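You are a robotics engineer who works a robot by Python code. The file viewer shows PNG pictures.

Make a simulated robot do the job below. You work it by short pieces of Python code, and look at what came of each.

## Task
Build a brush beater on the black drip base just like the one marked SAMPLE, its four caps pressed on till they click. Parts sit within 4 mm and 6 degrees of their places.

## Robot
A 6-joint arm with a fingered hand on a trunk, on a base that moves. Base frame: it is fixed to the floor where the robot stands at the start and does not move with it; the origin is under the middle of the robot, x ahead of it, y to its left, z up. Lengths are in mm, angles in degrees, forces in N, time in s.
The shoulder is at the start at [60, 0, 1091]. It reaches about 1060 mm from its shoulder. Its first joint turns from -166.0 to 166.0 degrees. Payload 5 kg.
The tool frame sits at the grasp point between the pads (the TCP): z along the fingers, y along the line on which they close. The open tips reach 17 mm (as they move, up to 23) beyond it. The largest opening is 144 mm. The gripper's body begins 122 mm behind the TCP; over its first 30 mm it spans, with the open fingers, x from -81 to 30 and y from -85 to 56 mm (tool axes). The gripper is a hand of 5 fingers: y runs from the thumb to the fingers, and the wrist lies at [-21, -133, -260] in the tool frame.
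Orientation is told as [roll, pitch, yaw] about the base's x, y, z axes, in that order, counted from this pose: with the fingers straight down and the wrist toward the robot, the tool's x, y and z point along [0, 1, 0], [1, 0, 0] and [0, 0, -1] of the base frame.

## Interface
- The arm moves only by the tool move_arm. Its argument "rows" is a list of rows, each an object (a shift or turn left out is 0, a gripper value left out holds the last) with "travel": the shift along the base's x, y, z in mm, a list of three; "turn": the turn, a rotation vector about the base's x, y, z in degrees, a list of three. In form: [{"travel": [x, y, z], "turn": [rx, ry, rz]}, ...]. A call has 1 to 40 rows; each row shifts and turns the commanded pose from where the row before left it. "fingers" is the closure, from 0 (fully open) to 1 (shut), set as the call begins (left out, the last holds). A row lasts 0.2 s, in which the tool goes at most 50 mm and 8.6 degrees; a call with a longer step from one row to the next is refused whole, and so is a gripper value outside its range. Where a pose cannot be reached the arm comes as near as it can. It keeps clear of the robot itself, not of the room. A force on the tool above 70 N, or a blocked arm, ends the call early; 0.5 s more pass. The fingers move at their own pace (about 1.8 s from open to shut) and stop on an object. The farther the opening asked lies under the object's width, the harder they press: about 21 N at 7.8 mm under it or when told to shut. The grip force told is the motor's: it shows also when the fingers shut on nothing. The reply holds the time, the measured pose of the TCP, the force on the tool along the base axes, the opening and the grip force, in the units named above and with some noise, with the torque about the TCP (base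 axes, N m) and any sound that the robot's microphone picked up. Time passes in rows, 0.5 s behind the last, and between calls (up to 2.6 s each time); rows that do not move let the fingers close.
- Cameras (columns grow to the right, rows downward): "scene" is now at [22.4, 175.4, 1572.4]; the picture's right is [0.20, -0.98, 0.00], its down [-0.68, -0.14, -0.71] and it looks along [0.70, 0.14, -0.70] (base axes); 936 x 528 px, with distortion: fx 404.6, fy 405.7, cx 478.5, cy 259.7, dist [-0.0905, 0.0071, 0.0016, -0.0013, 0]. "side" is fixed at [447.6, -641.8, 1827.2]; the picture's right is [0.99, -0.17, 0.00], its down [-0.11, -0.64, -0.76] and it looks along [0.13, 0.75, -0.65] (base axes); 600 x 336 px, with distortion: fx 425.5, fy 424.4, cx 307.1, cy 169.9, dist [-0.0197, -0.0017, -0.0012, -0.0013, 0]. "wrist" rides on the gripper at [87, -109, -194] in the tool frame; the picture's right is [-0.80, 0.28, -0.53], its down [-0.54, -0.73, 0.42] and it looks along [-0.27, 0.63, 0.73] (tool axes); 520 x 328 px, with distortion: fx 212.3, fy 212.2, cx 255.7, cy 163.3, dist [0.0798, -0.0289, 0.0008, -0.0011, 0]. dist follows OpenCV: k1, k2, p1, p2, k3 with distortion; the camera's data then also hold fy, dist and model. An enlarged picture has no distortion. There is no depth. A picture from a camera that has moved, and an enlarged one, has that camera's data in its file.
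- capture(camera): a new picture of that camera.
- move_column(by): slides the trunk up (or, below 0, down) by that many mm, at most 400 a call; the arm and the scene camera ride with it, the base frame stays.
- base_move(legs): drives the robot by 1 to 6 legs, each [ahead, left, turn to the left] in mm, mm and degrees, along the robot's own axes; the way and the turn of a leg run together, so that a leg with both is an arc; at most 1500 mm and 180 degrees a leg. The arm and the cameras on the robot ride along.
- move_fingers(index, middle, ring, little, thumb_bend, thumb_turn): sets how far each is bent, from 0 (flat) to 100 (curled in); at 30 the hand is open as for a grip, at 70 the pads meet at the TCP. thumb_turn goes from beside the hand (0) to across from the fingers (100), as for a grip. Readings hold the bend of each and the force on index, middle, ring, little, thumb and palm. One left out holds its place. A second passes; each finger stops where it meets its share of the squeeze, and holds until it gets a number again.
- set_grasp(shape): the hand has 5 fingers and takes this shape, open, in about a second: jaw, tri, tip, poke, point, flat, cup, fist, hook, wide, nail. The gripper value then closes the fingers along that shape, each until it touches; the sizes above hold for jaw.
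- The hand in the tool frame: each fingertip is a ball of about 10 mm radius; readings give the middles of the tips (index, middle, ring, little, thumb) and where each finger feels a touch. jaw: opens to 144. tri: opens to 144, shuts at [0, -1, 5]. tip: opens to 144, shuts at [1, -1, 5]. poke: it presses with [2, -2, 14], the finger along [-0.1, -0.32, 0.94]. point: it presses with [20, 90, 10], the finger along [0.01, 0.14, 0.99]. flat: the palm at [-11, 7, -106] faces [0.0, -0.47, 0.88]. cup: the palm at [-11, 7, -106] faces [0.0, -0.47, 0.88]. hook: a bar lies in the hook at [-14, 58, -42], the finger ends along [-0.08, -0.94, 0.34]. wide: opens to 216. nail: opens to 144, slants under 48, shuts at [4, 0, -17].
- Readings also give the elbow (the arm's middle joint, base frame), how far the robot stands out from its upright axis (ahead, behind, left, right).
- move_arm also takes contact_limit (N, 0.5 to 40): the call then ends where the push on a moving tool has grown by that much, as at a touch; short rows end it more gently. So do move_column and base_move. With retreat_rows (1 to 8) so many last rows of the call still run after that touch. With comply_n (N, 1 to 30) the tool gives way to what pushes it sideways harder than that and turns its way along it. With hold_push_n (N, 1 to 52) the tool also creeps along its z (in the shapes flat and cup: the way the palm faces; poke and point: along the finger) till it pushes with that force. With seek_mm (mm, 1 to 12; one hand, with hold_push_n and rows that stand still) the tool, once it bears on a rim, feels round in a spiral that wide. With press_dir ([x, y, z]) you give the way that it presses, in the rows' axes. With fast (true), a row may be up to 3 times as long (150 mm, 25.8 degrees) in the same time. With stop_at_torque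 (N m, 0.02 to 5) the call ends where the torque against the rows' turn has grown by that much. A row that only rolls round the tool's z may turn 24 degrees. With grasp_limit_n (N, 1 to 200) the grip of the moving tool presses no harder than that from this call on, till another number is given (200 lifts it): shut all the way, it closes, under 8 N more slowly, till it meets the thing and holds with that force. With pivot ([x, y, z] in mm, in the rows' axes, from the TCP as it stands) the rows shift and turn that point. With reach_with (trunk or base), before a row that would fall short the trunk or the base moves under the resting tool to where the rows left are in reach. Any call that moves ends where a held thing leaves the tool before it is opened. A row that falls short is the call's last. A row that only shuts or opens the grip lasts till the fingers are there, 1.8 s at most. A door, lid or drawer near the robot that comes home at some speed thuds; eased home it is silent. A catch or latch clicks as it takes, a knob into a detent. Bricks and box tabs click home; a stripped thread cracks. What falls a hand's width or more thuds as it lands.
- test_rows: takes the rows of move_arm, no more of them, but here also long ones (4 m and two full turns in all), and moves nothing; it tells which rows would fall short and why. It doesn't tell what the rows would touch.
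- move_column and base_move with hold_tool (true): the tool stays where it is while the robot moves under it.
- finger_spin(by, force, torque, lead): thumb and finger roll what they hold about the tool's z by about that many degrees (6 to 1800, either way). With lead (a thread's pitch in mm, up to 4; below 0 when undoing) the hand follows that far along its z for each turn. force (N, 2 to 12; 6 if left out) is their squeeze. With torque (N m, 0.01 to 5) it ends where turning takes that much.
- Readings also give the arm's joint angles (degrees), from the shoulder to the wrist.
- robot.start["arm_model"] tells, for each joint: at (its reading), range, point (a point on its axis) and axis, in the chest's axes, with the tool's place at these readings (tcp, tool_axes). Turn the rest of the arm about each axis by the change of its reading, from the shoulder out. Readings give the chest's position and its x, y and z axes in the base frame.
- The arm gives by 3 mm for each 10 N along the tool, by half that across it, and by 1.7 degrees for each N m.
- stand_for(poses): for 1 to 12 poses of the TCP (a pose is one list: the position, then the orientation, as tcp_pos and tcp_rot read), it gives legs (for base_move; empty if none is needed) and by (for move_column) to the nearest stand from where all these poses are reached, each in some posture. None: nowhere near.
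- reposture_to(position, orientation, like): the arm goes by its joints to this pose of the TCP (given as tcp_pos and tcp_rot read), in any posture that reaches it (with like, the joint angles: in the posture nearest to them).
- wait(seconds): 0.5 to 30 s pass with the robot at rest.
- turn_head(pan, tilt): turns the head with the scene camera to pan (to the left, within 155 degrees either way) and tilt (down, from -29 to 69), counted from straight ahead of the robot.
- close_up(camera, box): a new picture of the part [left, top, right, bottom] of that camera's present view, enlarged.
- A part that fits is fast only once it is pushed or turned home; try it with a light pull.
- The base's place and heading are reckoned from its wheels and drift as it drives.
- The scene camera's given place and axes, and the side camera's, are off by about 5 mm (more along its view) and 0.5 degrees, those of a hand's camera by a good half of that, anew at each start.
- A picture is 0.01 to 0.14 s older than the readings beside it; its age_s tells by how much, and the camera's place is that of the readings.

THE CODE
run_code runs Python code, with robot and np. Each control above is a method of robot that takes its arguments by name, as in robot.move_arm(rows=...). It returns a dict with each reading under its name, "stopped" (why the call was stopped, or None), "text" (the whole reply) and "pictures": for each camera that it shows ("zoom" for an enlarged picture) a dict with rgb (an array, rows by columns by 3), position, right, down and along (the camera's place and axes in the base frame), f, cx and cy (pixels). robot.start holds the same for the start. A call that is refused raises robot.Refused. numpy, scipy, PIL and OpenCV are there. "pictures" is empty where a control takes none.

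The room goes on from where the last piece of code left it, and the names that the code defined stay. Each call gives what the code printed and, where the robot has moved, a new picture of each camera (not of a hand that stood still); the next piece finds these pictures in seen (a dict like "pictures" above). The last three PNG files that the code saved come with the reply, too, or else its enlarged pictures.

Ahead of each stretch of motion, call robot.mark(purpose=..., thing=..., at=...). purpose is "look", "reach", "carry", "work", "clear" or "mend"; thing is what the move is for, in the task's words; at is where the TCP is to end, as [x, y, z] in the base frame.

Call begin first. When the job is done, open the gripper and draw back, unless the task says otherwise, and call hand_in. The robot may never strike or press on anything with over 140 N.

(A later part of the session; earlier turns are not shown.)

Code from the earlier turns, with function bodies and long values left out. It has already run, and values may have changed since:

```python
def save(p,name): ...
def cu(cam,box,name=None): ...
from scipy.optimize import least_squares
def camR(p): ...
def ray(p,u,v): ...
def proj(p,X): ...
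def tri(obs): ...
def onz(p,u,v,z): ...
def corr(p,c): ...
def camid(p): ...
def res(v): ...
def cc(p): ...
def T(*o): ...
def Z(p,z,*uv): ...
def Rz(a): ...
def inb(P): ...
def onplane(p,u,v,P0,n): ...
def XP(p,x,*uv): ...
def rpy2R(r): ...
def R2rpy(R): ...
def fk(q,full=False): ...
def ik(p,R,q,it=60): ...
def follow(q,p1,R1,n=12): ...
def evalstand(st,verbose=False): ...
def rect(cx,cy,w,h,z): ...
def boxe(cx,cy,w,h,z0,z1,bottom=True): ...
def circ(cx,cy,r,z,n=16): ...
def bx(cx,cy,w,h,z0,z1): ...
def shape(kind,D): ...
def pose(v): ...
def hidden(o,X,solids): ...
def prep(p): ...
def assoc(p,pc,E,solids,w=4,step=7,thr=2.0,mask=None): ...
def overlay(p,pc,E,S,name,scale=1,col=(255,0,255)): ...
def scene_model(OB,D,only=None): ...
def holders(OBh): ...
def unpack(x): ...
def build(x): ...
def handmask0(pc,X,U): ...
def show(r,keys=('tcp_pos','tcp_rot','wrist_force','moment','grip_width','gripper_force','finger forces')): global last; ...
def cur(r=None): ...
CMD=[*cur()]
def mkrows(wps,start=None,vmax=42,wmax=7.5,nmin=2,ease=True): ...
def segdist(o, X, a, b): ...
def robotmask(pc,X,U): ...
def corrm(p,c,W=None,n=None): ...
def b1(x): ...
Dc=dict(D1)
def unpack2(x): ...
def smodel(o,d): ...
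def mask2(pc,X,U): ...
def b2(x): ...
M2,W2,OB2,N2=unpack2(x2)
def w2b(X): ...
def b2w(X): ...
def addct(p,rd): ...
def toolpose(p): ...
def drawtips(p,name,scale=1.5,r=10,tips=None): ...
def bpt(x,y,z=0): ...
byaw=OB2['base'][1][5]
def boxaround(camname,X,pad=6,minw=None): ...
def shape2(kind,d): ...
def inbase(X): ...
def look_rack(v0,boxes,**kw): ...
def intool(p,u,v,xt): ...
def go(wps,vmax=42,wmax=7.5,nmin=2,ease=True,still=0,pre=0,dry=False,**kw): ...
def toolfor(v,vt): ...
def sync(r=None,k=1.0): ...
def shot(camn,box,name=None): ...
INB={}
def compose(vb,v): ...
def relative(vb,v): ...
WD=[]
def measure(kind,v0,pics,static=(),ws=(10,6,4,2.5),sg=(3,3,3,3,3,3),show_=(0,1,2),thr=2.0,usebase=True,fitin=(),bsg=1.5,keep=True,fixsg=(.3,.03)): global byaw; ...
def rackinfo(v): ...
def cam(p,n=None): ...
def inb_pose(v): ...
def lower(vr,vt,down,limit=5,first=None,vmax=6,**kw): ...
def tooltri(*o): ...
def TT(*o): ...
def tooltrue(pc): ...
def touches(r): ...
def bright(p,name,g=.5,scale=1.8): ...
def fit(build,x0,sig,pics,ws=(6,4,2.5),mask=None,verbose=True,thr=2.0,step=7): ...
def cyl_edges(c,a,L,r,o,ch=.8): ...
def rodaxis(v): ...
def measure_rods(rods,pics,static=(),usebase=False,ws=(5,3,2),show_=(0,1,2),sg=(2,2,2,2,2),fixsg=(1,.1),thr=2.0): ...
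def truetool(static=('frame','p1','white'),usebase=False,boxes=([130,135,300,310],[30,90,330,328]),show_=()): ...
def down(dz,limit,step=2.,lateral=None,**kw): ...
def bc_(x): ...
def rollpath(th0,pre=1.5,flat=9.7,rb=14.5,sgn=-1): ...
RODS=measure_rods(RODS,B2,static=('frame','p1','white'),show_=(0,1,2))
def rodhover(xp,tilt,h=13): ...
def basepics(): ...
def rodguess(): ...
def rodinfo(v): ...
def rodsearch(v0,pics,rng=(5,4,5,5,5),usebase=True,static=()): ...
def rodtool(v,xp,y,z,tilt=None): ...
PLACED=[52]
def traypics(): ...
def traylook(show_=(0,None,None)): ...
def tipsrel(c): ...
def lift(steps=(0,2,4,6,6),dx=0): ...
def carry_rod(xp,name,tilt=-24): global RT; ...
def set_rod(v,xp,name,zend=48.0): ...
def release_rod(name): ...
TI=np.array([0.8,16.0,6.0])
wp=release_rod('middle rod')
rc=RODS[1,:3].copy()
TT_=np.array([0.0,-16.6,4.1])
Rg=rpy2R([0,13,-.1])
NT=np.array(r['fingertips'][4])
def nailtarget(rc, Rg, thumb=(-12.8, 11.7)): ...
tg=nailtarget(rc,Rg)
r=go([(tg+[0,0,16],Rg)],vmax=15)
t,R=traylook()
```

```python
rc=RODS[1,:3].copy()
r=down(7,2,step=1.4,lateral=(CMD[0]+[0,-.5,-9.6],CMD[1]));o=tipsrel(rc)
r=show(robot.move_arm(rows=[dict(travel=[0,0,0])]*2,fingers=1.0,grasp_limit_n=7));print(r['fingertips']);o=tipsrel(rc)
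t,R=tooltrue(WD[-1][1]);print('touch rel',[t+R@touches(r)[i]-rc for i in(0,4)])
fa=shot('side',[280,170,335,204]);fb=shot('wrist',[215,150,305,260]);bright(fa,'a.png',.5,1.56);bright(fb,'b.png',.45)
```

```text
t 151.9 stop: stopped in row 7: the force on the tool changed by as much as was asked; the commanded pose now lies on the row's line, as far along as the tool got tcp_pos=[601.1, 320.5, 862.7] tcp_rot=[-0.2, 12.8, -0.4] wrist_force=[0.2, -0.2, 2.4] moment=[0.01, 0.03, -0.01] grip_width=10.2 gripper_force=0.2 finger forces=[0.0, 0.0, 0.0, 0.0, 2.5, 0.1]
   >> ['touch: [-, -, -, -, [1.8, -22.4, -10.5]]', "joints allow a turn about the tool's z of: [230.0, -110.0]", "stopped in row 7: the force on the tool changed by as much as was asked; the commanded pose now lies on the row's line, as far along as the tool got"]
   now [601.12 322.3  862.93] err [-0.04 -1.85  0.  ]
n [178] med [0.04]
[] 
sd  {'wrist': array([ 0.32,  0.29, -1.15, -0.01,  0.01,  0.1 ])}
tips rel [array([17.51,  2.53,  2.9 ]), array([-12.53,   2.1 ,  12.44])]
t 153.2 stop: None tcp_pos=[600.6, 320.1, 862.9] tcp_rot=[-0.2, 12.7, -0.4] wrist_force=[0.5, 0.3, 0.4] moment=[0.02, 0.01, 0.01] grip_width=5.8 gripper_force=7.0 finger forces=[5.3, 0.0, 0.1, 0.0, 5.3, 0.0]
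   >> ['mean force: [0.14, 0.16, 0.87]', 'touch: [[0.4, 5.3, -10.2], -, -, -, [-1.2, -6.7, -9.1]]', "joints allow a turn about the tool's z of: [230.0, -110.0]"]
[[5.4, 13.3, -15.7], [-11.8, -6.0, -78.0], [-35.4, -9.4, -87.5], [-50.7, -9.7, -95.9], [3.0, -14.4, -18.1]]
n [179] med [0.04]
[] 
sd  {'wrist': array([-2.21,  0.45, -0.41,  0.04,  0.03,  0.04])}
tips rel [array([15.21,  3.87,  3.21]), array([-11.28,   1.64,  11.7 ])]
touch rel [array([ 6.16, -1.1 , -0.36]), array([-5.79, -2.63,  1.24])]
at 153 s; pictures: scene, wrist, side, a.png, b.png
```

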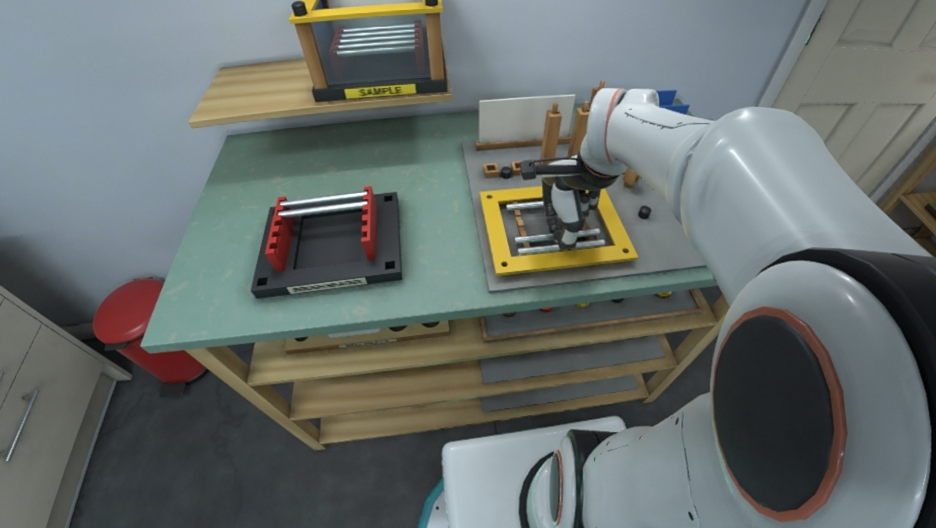

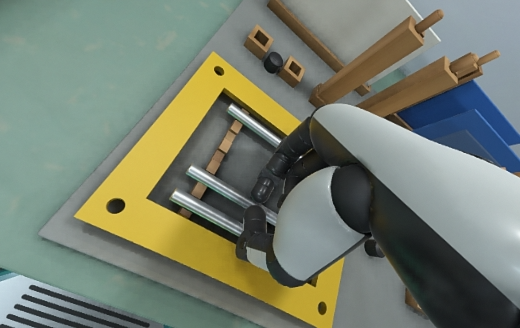

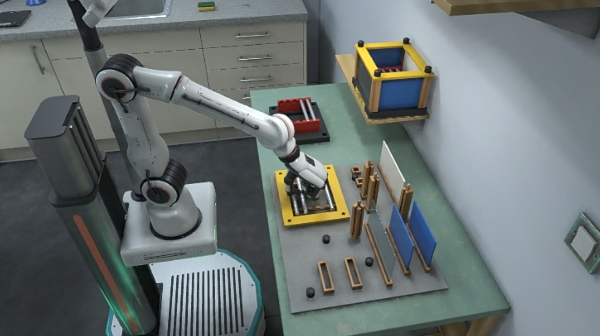

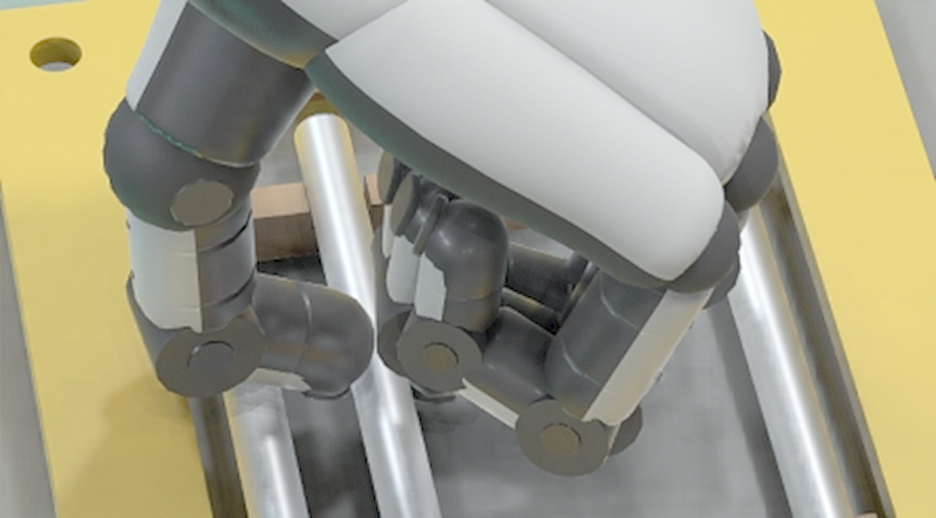

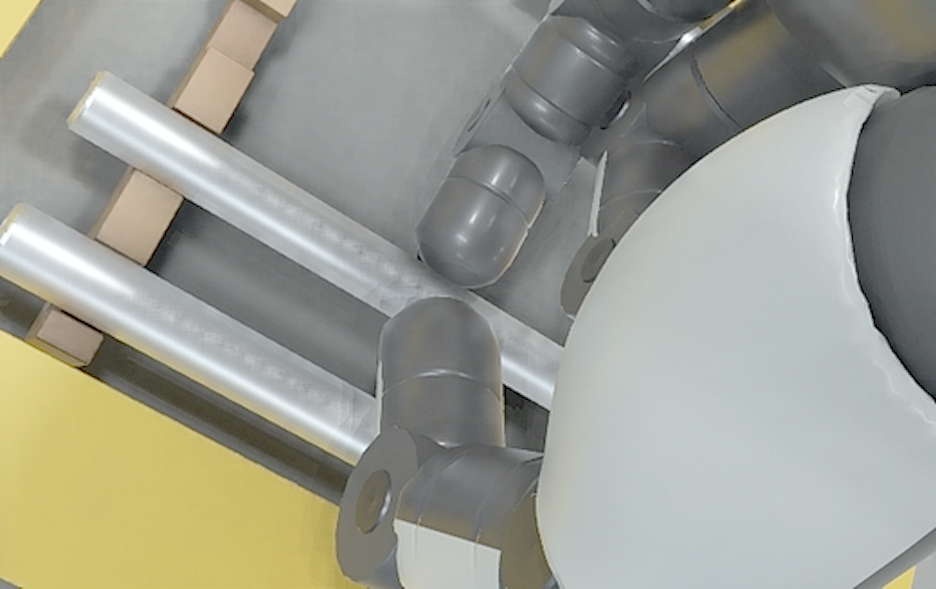

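```python
robot.mark(purpose='carry',thing='second rod',at=(CMD[0]+[0,0,20]).tolist())
r=lift()
fa=shot('side',[280,160,355,225],'a.png');fb=shot('wrist',[130,135,300,310],'b.png')
```

```text
t 154.7 stop: None tcp_pos=[601.0, 321.8, 879.9] tcp_rot=[-0.2, 12.7, -0.4] wrist_force=[-0.6, 0.0, -0.9] moment=[-0.02, 0.01, -0.02] grip_width=5.4 gripper_force=6.4 finger forces=[5.4, 0.1, 0.0, 0.0, 5.3, 0.1]
   >> ['touch: [[0.6, 4.6, -8.2], -, -, -, [-0.9, -5.5, -9.4]]', "joints allow a turn about the tool's z of: [230.0, -110.0]"]
[[5.4, 13.3, -15.7], [-11.3, -2.5, -84.5], [-35.2, -5.9, -92.3], [-52.1, -7.2, -99.8], [3.0, -14.4, -18.1]]
at 155 s; pictures: scene, wrist, side, a.png, b.png
```

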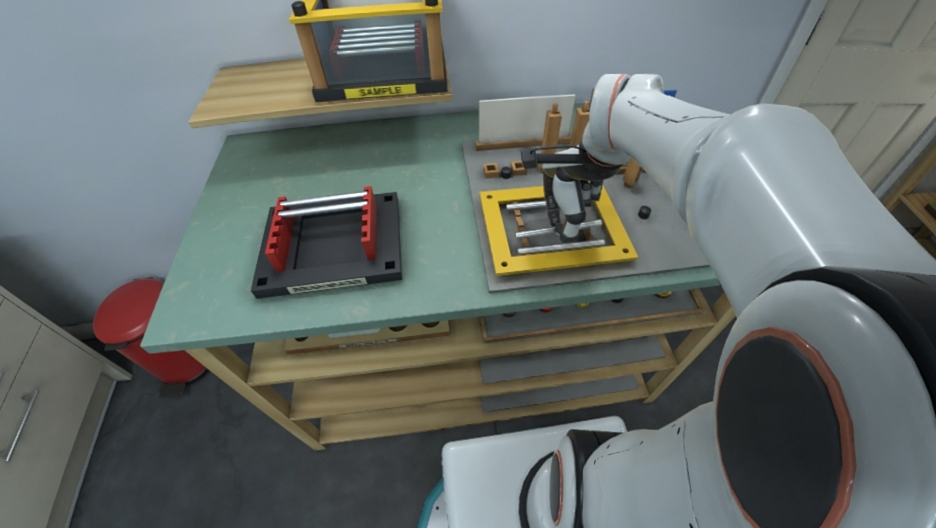

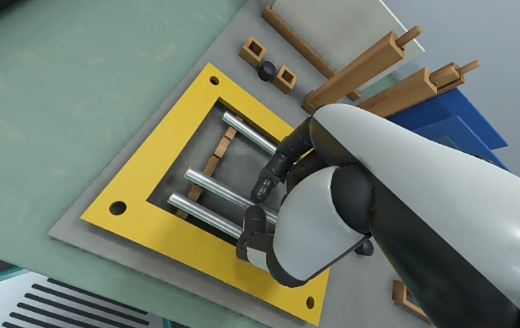

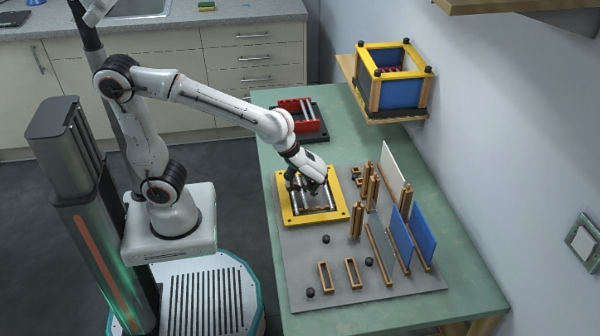

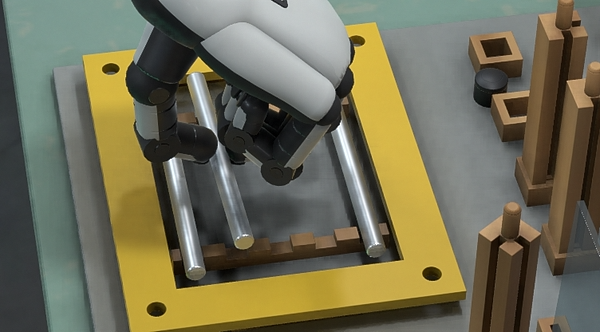

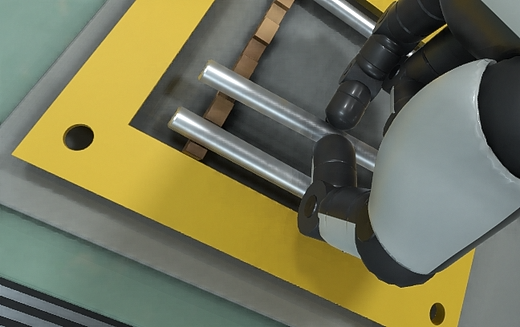

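```python
RT=np.array([1.8,-.5,-8.3]);P=traypics()
g=np.r_[b2w(CMD[0]+CMD[1]@RT),0,0]
v=measure_rods([rodsearch(g,P,rng=(4,4,4,10,8),usebase=False,static=('frame','p1','white'))],P,static=('frame','p1','white'),ws=(3,2.5,2),sg=(1,1,1,1,1))[0]
t,R=tooltrue(WD[-1][1]);print('in tool',(v[:3]-t)@R,rodaxis(v)@R)
```

```text
search [596.87 323.53 889.23  -2.5    1.64] -119.7 148
n [180, 591, 399, 207] med [0.07, 0.07, 0.09, 0.07]
[[596.87 323.66 889.34  -2.31   1.77]] 
sd [0.12 0.14 0.17 0.17 0.12] {'scene': array([-0.31,  0.08,  0.21, -0.03,  0.05,  0.02]), 'side': array([ 0.21,  0.35, -0.16, -0.01,  0.01,  0.04]), 'wrist': array([-0.43, -0.18,  0.39, -0.04, -0.05,  0.03])}
in tool [ 0.85 -1.17 -9.09] [ 1.   -0.03  0.04]
at 155 s; pictures: a.png, b.png, c.png
```

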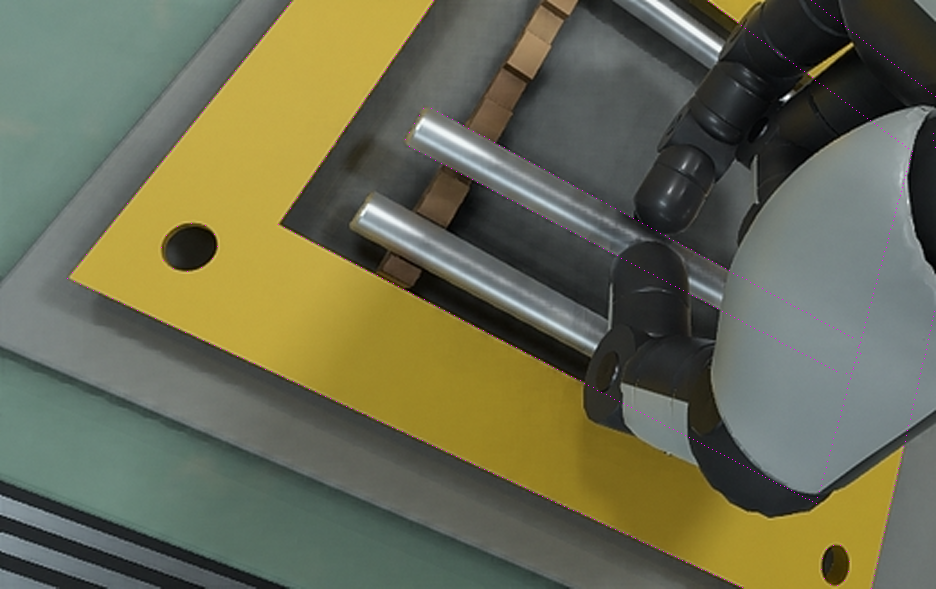

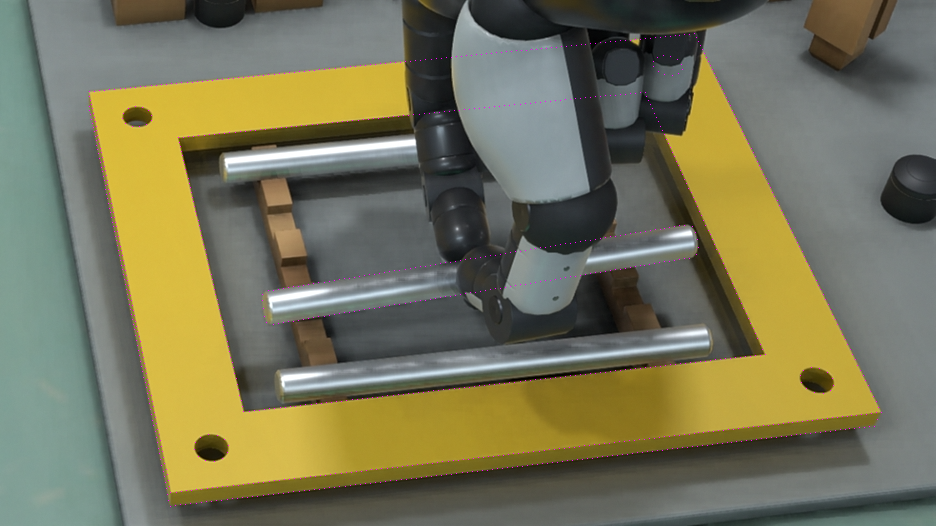

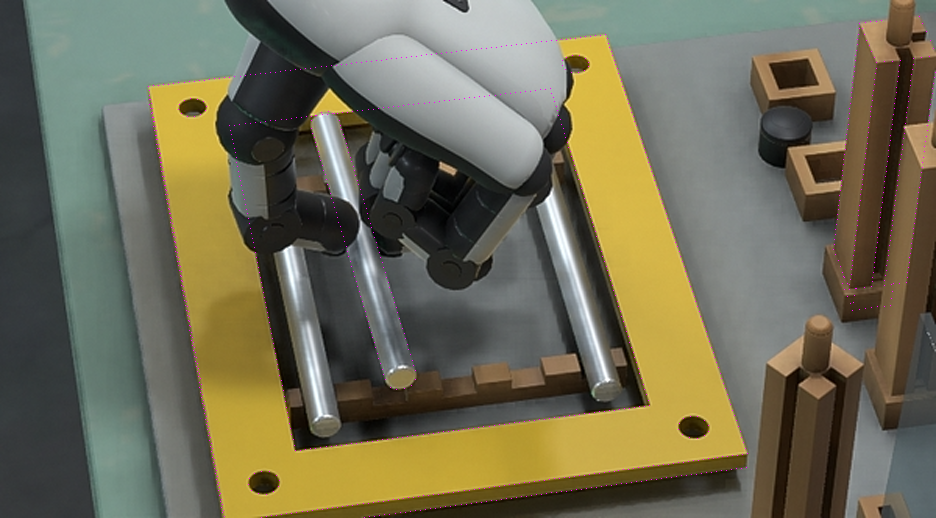

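```python
LEFT=[0,4]
def carry_rod2(v,xp,name,tilt=-15):
    global RT
    t,R=tooltrue(WD[-1][1]);CMD[:]=[w2b(t),R];RT=(v[:3]-t)@R
    t0=R2rpy(CMD[1])[1];tg,Rg=rodtool(v,xp,-.2,62,tilt=tilt-t0);p0=CMD[0].copy()
    robot.mark(purpose='carry',thing=name,at=tg.tolist())
    wp=[(p0+[6,8,32],[0,t0*.9,0]),([(p0[0]+tg[0])/2+25,500,tg[2]+36],[0,(t0+tilt)/2,.5]),(tg+[0,-25,26],Rg),(tg,Rg)]
    r=go(wp,vmax=34,still=1);print(r['fingertips'],r['joint angles'])
    P=basepics();v=measure_rods([rodsearch(rodguess(),P,rng=(4,4,4,7,6))],P,usebase=True,ws=(3,2.5,2),sg=(1,1,1,1,1),show_=(0,1,None))[0];rodinfo(v);return v
v=carry_rod2(v,0,'second rod')
```

```text
t 158.8 stop: None tcp_pos=[658.4, 731.2, 929.1] tcp_rot=[3.0, -14.9, -0.3] wrist_force=[-0.3, -1.0, -0.2] moment=[-0.02, 0.01, 0.05] grip_width=5.6 gripper_force=6.7 finger forces=[5.8, 0.1, 0.0, 0.0, 6.0, 0.0]
   >> ['touch: [[0.6, 5.0, -8.7], -, -, -, [1.7, -5.6, -9.2]]', "joints allow a turn about the tool's z of: [180.0, -30.0]"]
   cmd [659.01 731.37 928.74] [  2.89 -14.93  -0.6 ] err [-1.01 -0.52  0.27] [0.15 0.03 0.37] rows 17
[[5.4, 13.3, -15.7], [-11.3, -2.5, -84.5], [-35.2, -5.9, -92.3], [-52.1, -7.2, -99.8], [3.0, -14.4, -18.1]] [-48.4, -0.5, 0.0, 117.4, -74.1, 46.3, 79.4]
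search [651.63 734.11 940.79  -6.92   1.53] -82.8 100
n [275, 295, 69, 240] med [0.34, 0.16, 0.05, 0.48]
[[651.78 732.73 941.8   -7.15   1.29]] 
sd [0.5  0.29 0.61 0.46 0.45] {'scene': array([-0.03,  0.04, -0.01, -0.  ,  0.01,  0.01]), 'side': array([-0.04,  0.39, -0.18,  0.  ,  0.03, -0.02]), 'wrist': array([ 0.74, -0.35,  0.8 , -0.02,  0.04, -0.21])}
centre [ 1.29  0.23 66.63] left end [ 0.93 78.62 56.8 ] right end [  1.66 -78.15  76.47]
at 159 s; pictures: scene, wrist, side, a.png, b.png
```

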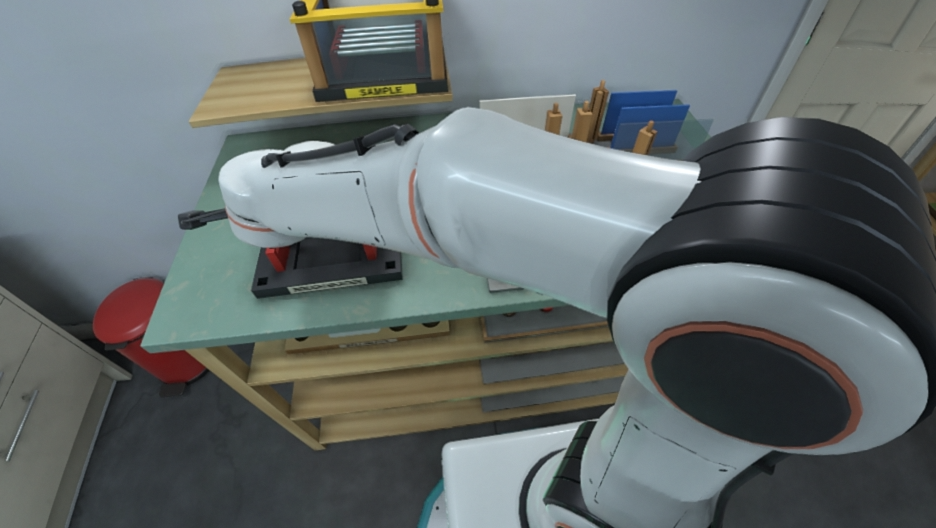

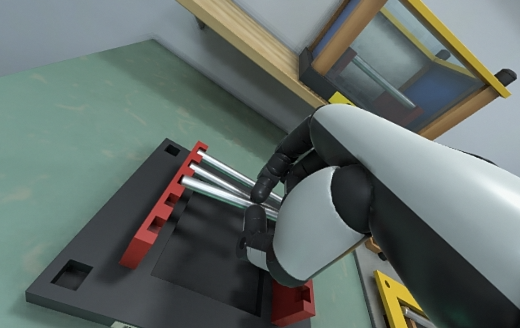

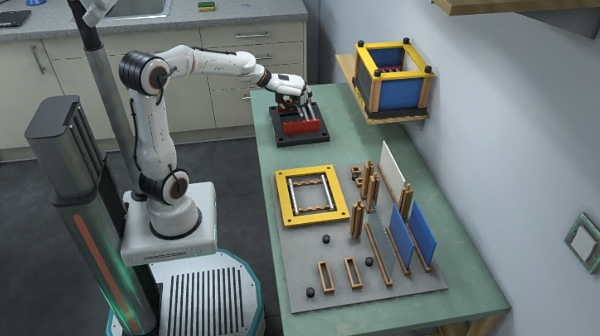

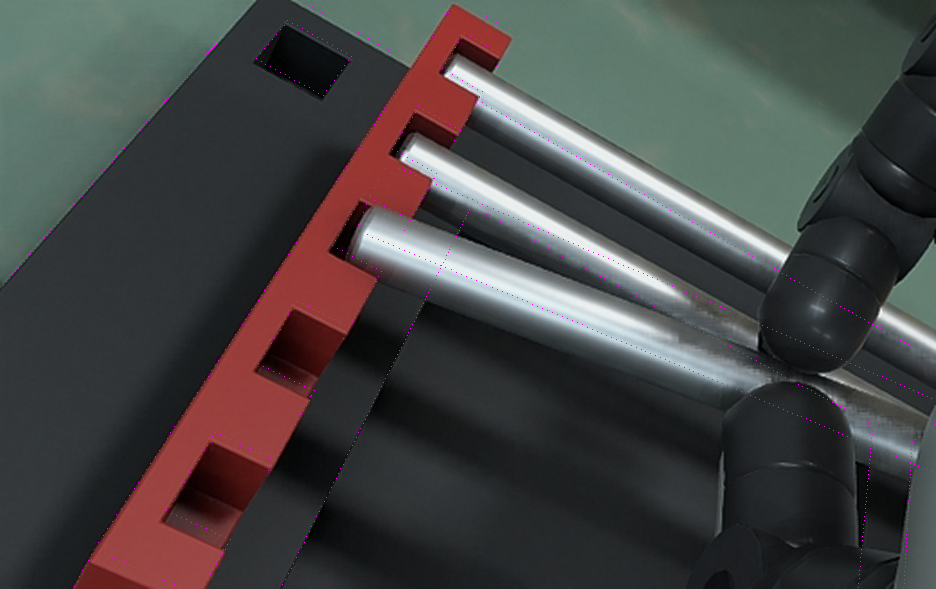

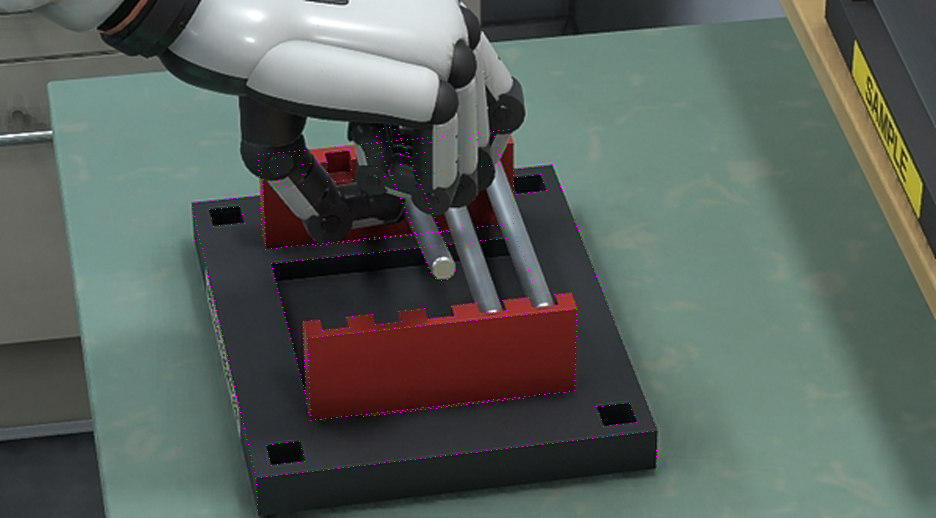

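```python
P=basepics();g=rodguess();g[3]=-9
v=measure_rods([rodsearch(g,P,rng=(3,3,2.5,6,5))],P,usebase=True,ws=(3,2.5,2),sg=(1,1,1,1,1),show_=(0,1,None))[0];rodinfo(v)
t,R=tooltrue(WD[-1][1]);print('in tool',(v[:3]-t)@R,rodaxis(v)@R)
```

```text
search [653.17 734.74 935.52 -10.98   0.32] -85.4 96
n [255, 293, 69, 222] med [0.31, 0.16, 0.05, 0.44]
[[653.6  734.24 936.11 -10.62   0.2 ]] 
sd [0.54 0.24 0.64 0.45 0.48] {'scene': array([-0.03,  0.04, -0.01, -0.  ,  0.01,  0.01]), 'side': array([-0.05,  0.42, -0.13,  0.  ,  0.03, -0.02]), 'wrist': array([ 0.52, -0.34,  0.8 , -0.02,  0.01, -0.22])}
centre [ 3.14  1.71 60.95] left end [ 4.25 79.35 46.39] right end [  2.03 -75.93  75.5 ]
in tool [ 3.07  2.47 -5.82] [ 0.97 -0.06  0.23]
at 159 s; pictures: a.png, b.png
```

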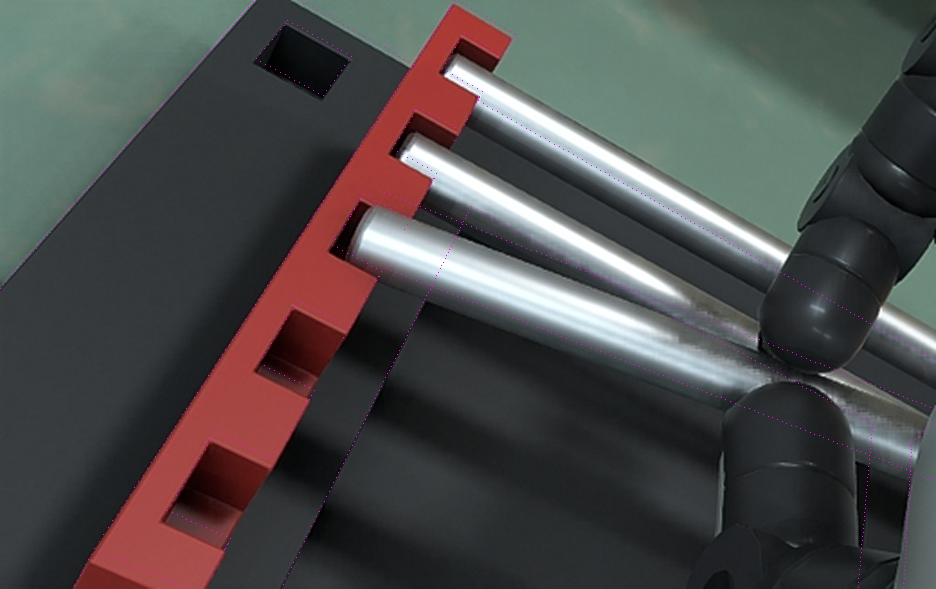

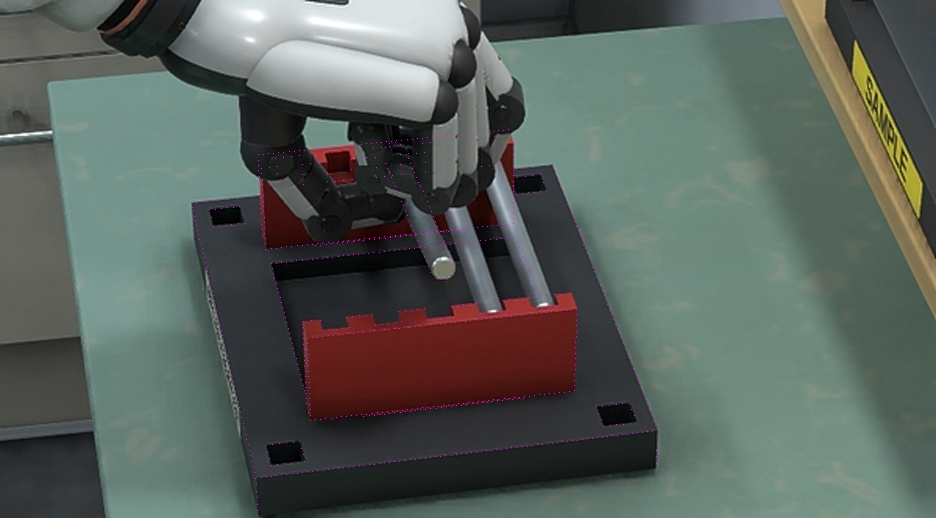

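```python
cw=WD[-1][1];csd=cam(P[1],np.array([-.05,.42,-.13,0,.03,-.02]))
def manual_rod(g,cw,csd,endL,lineW,endR,lineS):
    def dist(c,v,pt):
        a=rodaxis(v);A,B=proj(c,[v[:3]+70*a,v[:3]-20*a]);d=(B-A)/np.linalg.norm(B-A);return (np.array(pt)-A)@[-d[1],d[0]]
    def r(v):
        a=rodaxis(v)
        return np.r_[proj(cw,v[:3]+79*a)[0]-endL,[dist(cw,v,p) for p in lineW],proj(csd,v[:3]-79*a)[0]-endR,[dist(csd,v,p) for p in lineS]]
    so=least_squares(r,g);print(so.x,so.fun);return so.x
v=manual_rod(g,cw,csd,np.array([361,235])/1.8,[np.array([742,380])/1.8],np.array([443,268])/1.56,[np.array([421,211])/1.56])
v=measure_rods([v],P,usebase=True,ws=(2,1.5),sg=(.5,.5,.5,.5,.5),show_=(0,1,None))[0];rodinfo(v)
t,R=tooltrue(WD[-1][1]);print('in tool',(v[:3]-t)@R,rodaxis(v)@R)
```

```text
[656.9  732.84 930.37 -14.53  -2.45] [-0.21  0.39  0.8  -0.65  0.66  0.13]
n [232, 286, 69, 221] med [0.22, 0.16, 0.05, 0.4]
[[656.63 732.89 930.35 -14.39  -2.54]] 
sd [0.3  0.48 0.36 0.31 0.3 ] {'scene': array([-0.03,  0.04, -0.01, -0.  ,  0.01,  0.01]), 'side': array([-0.05,  0.44, -0.17,  0.  ,  0.03, -0.02]), 'wrist': array([ 0.51, -0.29,  0.49, -0.08, -0.  , -0.13])}
centre [ 6.15  0.31 55.19] left end [10.91 76.68 35.56] right end [  1.39 -76.07  74.82]
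in tool [1.31 3.82 0.22] [ 0.95 -0.03  0.3 ]
at 159 s; pictures: a.png, b.png
```

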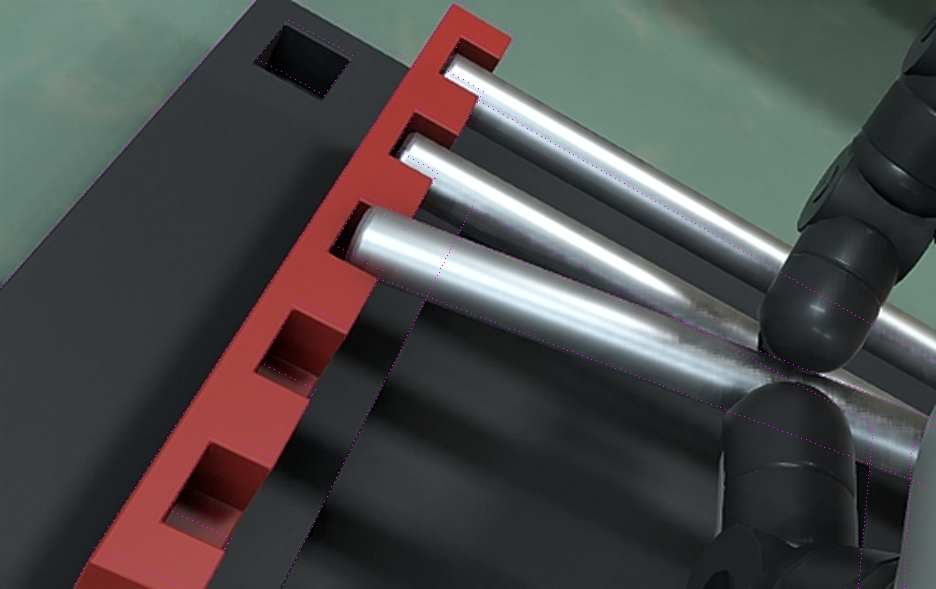

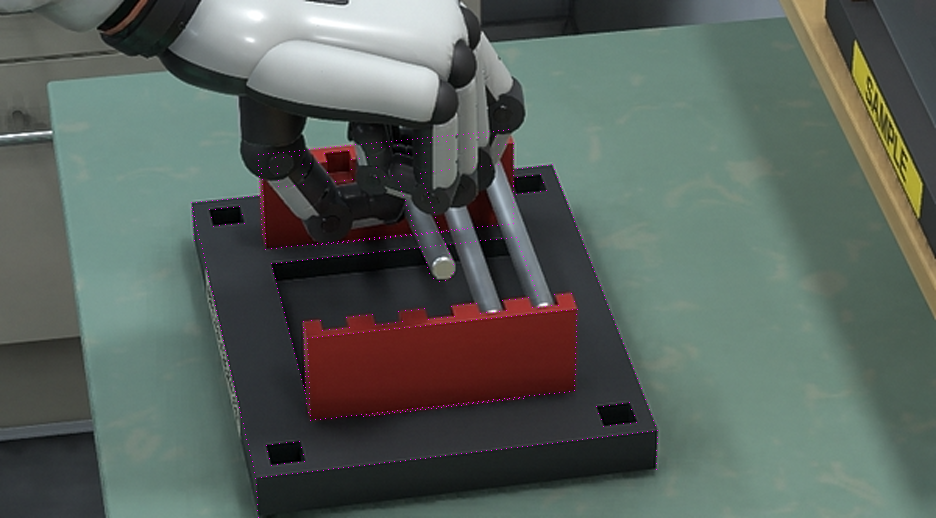

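```python
import inspect
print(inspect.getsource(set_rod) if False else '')
for k in ['tcp_pos','tcp_rot','opening','grip_force','force']:
    print(k, last.get(k))
print(CMD)
print([k for k in last.keys()])
pics=basepics()
print(type(pics), len(pics))
```

```text
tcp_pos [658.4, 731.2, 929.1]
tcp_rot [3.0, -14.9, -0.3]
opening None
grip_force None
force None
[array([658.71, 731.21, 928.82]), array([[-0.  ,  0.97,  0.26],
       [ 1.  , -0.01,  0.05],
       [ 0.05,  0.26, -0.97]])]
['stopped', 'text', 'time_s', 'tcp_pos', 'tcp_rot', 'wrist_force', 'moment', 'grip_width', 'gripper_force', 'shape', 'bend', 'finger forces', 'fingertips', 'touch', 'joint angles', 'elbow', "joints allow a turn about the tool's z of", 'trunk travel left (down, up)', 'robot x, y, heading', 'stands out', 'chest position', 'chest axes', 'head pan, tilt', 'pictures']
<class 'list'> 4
at 159 s; pictures: 462_zoom.png, 463_zoom.png, 464_zoom.png
```

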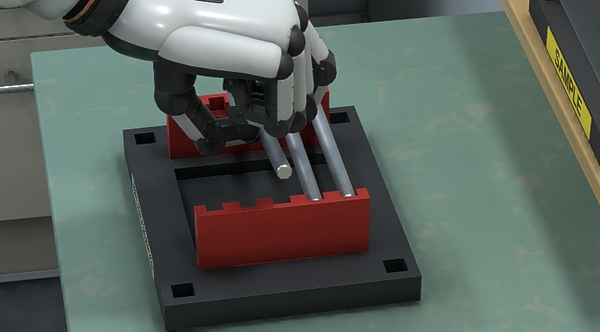

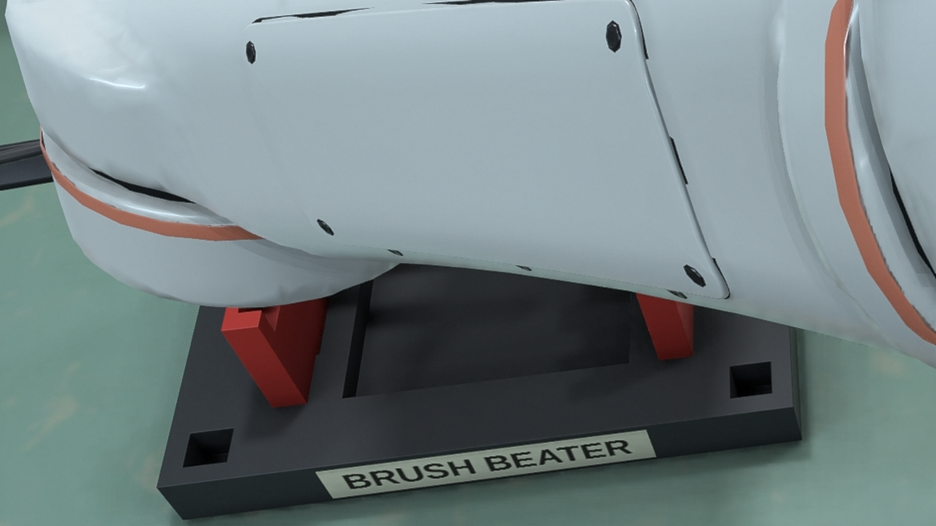

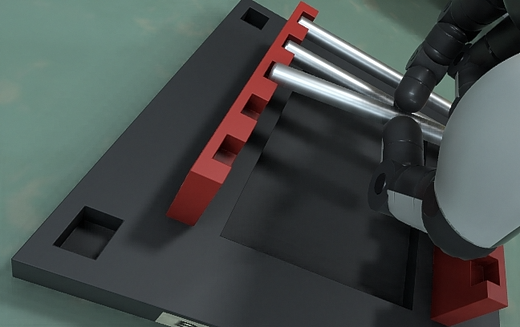

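```python
print(Dc); print(INB); print(OB2)
print(last['text'])
p=shot('wrist',[230,20,350,110],'w1.png')
```

```text
1.0223109291260413 'numpy.float64' object has no attribute '__name__'
{'bw': np.float64(199.6681627334075), 'bl': np.float64(249.75134314176648), 'bh': np.float64(23.999999125588218), 'sx': np.float64(82.84900386021053), 'sy': np.float64(107.96578627032667), 'sw': np.float64(16.62112371122809), 'sly': np.float64(78.00728792276324), 'sll': np.float64(80.55834440704253), 'slw': np.float64(14.722765092869611), 'ww': np.float64(131.84523505463602), 'wl': np.float64(116.15719690798889), 'fw': np.float64(199.449150890433), 'fl': np.float64(249.6299036396086), 'fh': np.float64(7.678252778914606), 'fiw': np.float64(137.8155304107867), 'fil': np.float64(188.01293520723726), 'fhole': np.float64(5.701461842408523), 'pw': np.float64(23.66158043470285), 'ph': np.float64(119.72166280549152), 'gw': np.float64(5.306683649772338), 'gd': 7, 'tw': np.float64(15.77217024440966), 'tl': np.float64(16.127340337888068), 'rl': np.float64(133.5589010852477), 'rt': np.float64(13.830920889396594), 'rh': 49.7, 'rtl': 79, 'rth': 16, 'pk': np.float64(13.054638509964432), 'pkd': np.float64(8.878223289711446), 'pkh': np.float64(12.144956585535038), 'pitch': np.float64(25.972938465405498), 'Ll': np.float64(204.4660727402342), 'Sl': np.float64(154.51096952510784), 'pt': np.float64(4.26612043450571), 'pH': 119}
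{'r1': ('rack', [np.float64(0.047285820652725775), np.float64(78.04062529198312), np.float64(50.16533585340732), np.float64(0.03338761673295546), np.float64(0.018254877245366976), np.float64(89.5695466110761)]), 'r2': ('rack', [np.float64(0.13092522152974584), np.float64(-77.99804934298649), np.float64(49.98019327842758), np.float64(-0.2256364493767106), np.float64(0.7596357133890496), np.float64(-90.07255132042565)])}
{'base': ('base', [np.float64(650.490463243632), np.float64(732.4704860234699), np.float64(875.166955283059), np.float64(0.0), np.float64(0.0), np.float64(1.0223109291260413)]), 'frame': ('frame', [np.float64(624.8190786002962), np.float64(322.84003742704755), np.float64(877.2449731422482), 0, 0, np.float64(-0.12292524563258364)]), 'p1': ('post', [np.float64(799.6274540421537), np.float64(292.5270017865392), np.float64(992.9496585161843), 0, 0, np.float64(-0.09104825809170536)]), 'p2': ('post', [np.float64(799.5054604282583), np.float64(232.45196591674056), np.float64(992.9054270622987), 0, 0, np.float64(-0.1628371806640455)]), 'p3': ('post', [np.float64(878.0217095312037), np.float64(170.88839470599407), np.float64(991.7581760928033), 0, 0, np.float64(194.2006276507193)]), 'p4': ('post', [np.float64(723.6710146188741), np.float64(132.72767136877457), np.float64(992.0502741361224), 0, 0, np.float64(-56.080823737226545)]), 'white': ('long', [np.float64(889.8935258354468), np.float64(322.4887737557218), np.float64(975.9746007784485), 0, 0, np.float64(-0.14538414277716274)]), 'clear': ('long', [np.float64(772.6603588118691), np.float64(62.64302807636425), np.float64(976.2544419283273), 0, 0, np.float64(-0.1349594888893379)]), 'b1': ('short', [np.float64(829.3487661207961), np.float64(62.66302709043761), np.float64(976.1572318178065), 0, 0, np.float64(-0.1262150512892356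)]), 'b2': ('short', [np.float64(889.6575164793567), np.float64(62.296439907269345), np.float64(975.8211953644918), 0, 0, np.float64(0.04053429075503026)])}
time_s: 158.8
tcp_pos: [658.4, 731.2, 929.1]
tcp_rot: [3.0, -14.9, -0.3]
wrist_force: [-0.3, -1.0, -0.2]
moment: [-0.02, 0.01, 0.05]
grip_width: 5.6
gripper_force: 6.7
shape: nail
bend: [74.0, 100.0, 100.0, 100.0, 54.0, 100.0]
finger forces: [5.8, 0.1, 0.0, 0.0, 6.0, 0.0]
fingertips: [[5.4, 13.3, -15.7], [-11.3, -2.5, -84.5], [-35.2, -5.9, -92.3], [-52.1, -7.2, -99.8], [3.0, -14.4, -18.1]]
touch: [[0.6, 5.0, -8.7], -, -, -, [1.7, -5.6, -9.2]]
joint angles: [-48.4, -0.5, 0.0, 117.4, -74.1, 46.3, 79.4]
elbow: [208.7, 405.6, 1294.6]
joints allow a turn about the tool's z of: [180.0, -30.0]
trunk travel left (down, up): [-351.0, 239.0]
robot x, y, heading: [126.0, 381.6, 0.5]
stands out: [596.0, 319.0, 444.0, 319.0]
chest position: [125.3, 381.1, 940.3]
chest axes: [[1.0, 0.0044, -0.0004], [-0.0044, 1.0, -0.0012], [0.0004, 0.0012, 1.0]]
head pan, tilt: [-8.0, 52.0]
at 159 s; pictures: w1.png
```

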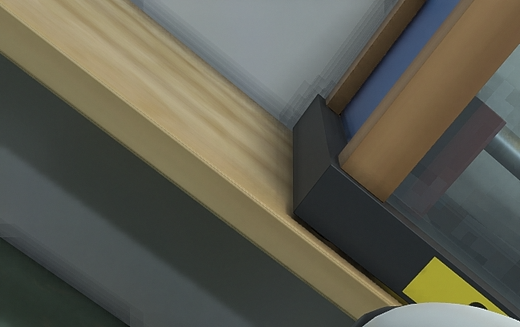

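```python
p=shot('wrist',[160,150,220,190],'w1.png')
p=shot('side',[280,85,330,115],'w2.png')
```

```text
at 159 s; pictures: w1.png, w2.png
```

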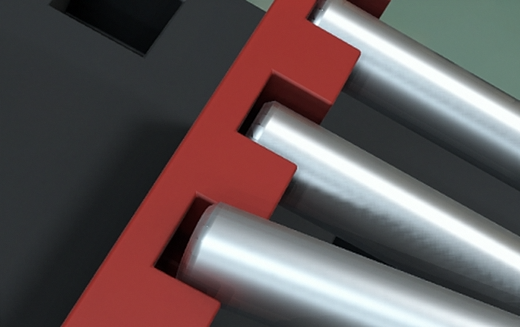

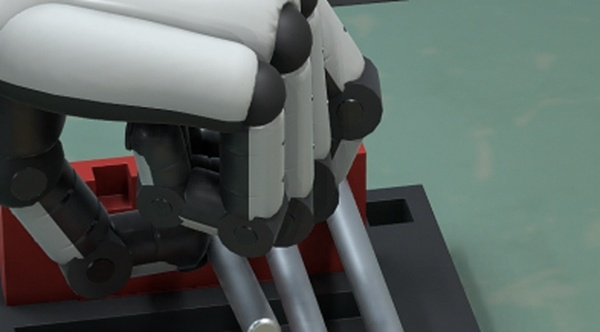

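```python
P=[shot('wrist',[160,150,240,205]),shot('side',[285,95,335,135]),shot('wrist',[140,140,260,240]),shot('wrist',[20,140,320,328]),shot('side',[265,80,345,148])]
measure_rods([],P,usebase=True,show_=())
t,R=tooltrue(WD[-1][1]);print('tool',inbase(t),R2rpy(R))
c0=t+R@np.array([0.9,-1,-9]);print('pinch',inbase(c0))
best=[]
for tilt in(-6,-8,-10):
    v0=np.r_[c0,tilt,byaw]
    v=measure_rods([v0],P,usebase=True,ws=(8,5,3,2),sg=(.7,2,.7,2,1.5),show_=(0,1,2) if tilt==-8 else ())[0];rodinfo(v)
```

```text
n [202, 327, 231, 211, 280] med [0.36, 0.18, 0.29, 0.52, 0.15]
[] 
sd  {'side': array([ 0.03,  0.57, -0.31,  0.01,  0.03, -0.02]), 'wrist': array([ 0.56, -0.31,  0.23,  0.01, -0.05, -0.24])}
tool [ 2.44 -0.97 54.11] [  3.09 -14.95  -0.47]
pinch [-0.84 -0.47 62.58]
n [294, 337, 281, 316, 287] med [0.41, 0.18, 0.36, 0.49, 0.16]
[[650.01 731.99 938.04  -5.16   0.02]] 
sd [0.32 0.12 0.38 0.53 0.4 ] {'side': array([ 0.03,  0.57, -0.32,  0.01,  0.03, -0.02]), 'wrist': array([ 3.89, -0.53,  1.26,  0.07,  0.45, -0.21])}
centre [-0.49 -0.48 62.87] left end [ 0.89 78.19 55.77] right end [ -1.87 -79.14  69.97]
n [315, 347, 282, 316, 292] med [0.43, 0.18, 0.39, 0.47, 0.14]
[[651.79 732.34 938.64  -9.53   1.32]] 
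sd [0.28 0.1  0.33 0.29 0.25] {'side': array([-0.1 ,  0.57, -0.41,  0.01,  0.03, -0.02]), 'wrist': array([ 3.9 , -0.51,  1.28,  0.06,  0.46, -0.21])}
centre [ 1.3  -0.16 63.47] left end [ 0.9  77.75 50.39] right end [  1.7  -78.07  76.55]
n [321, 346, 308, 319, 293] med [0.36, 0.19, 0.34, 0.4, 0.15]
[[652.02 732.29 937.23 -10.53   1.18]] 
sd [0.22 0.09 0.29 0.23 0.21] {'side': array([-0.17,  0.55, -0.48,  0.01,  0.02, -0.02]), 'wrist': array([ 3.93, -0.47,  1.36,  0.03,  0.47, -0.2 ])}
centre [ 1.53 -0.2  62.06] left end [ 1.31 77.46 47.62] right end [  1.75 -77.87  76.5 ]
at 159 s; pictures: a.png, b.png, c.png
```

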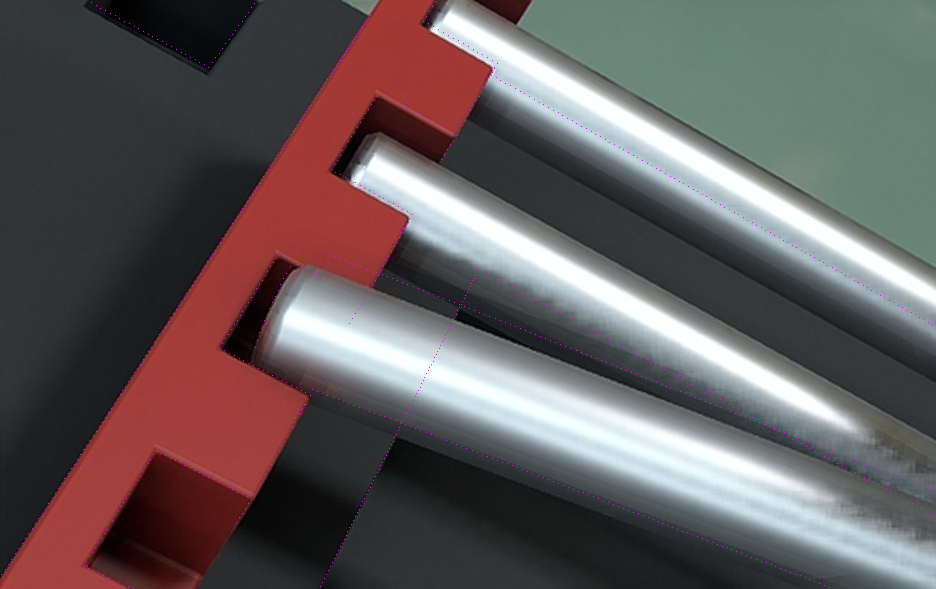

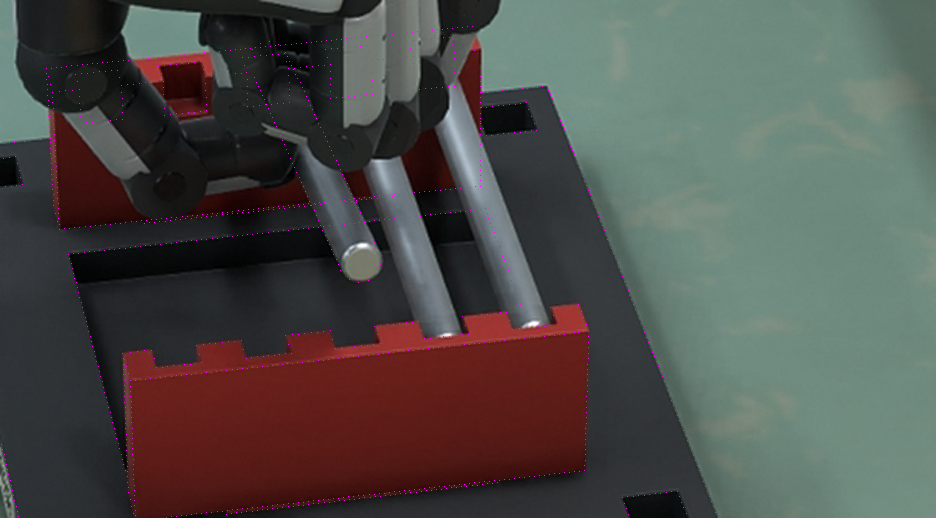

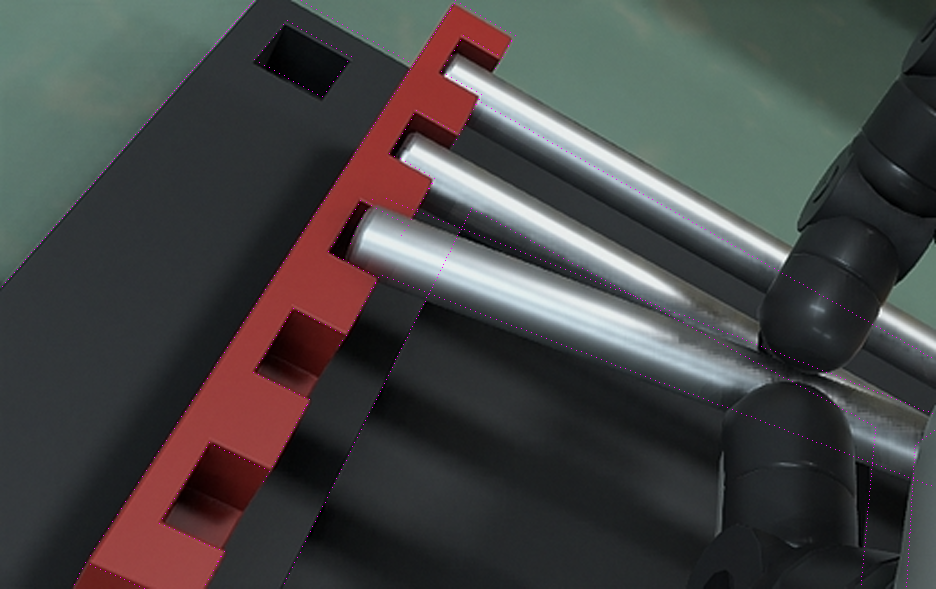

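```python
p1_=CMD[0]+[-0.8,0.2,-1.5]
robot.mark(purpose='carry',thing='third rod',at=(CMD[0]+[-0.8,0.2,-17]).tolist())
r=down(15.5,2.5,step=2.0,lateral=(p1_,CMD[1]));print(r['fingertips'])
a=shot('wrist',[140,140,260,240],'a.png');b=shot('side',[275,85,335,135],'b.png')
```

```text
t 161.1 stop: None tcp_pos=[659.4, 731.3, 912.0] tcp_rot=[3.1, -15.0, -0.4] wrist_force=[-2.3, -0.2, -0.1] moment=[0.01, 0.01, -0.03] grip_width=5.9 gripper_force=7.0 finger forces=[6.6, 0.1, 0.1, 0.2, 7.1, 0.0]
   >> ['touch: [[1.6, 4.8, -9.7], -, -, -, [0.3, -5.1, -8.5]]', "joints allow a turn about the tool's z of: [180.0, -30.0]"]
   now [657.91 731.41 911.82] err [ 1.21 -0.63 -0.16]
[[5.4, 13.3, -15.7], [-11.3, -2.5, -84.5], [-35.2, -5.9, -92.3], [-52.1, -7.2, -99.8], [4.0, -13.8, -18.1]]
at 161 s; pictures: scene, wrist, side, a.png, b.png
```

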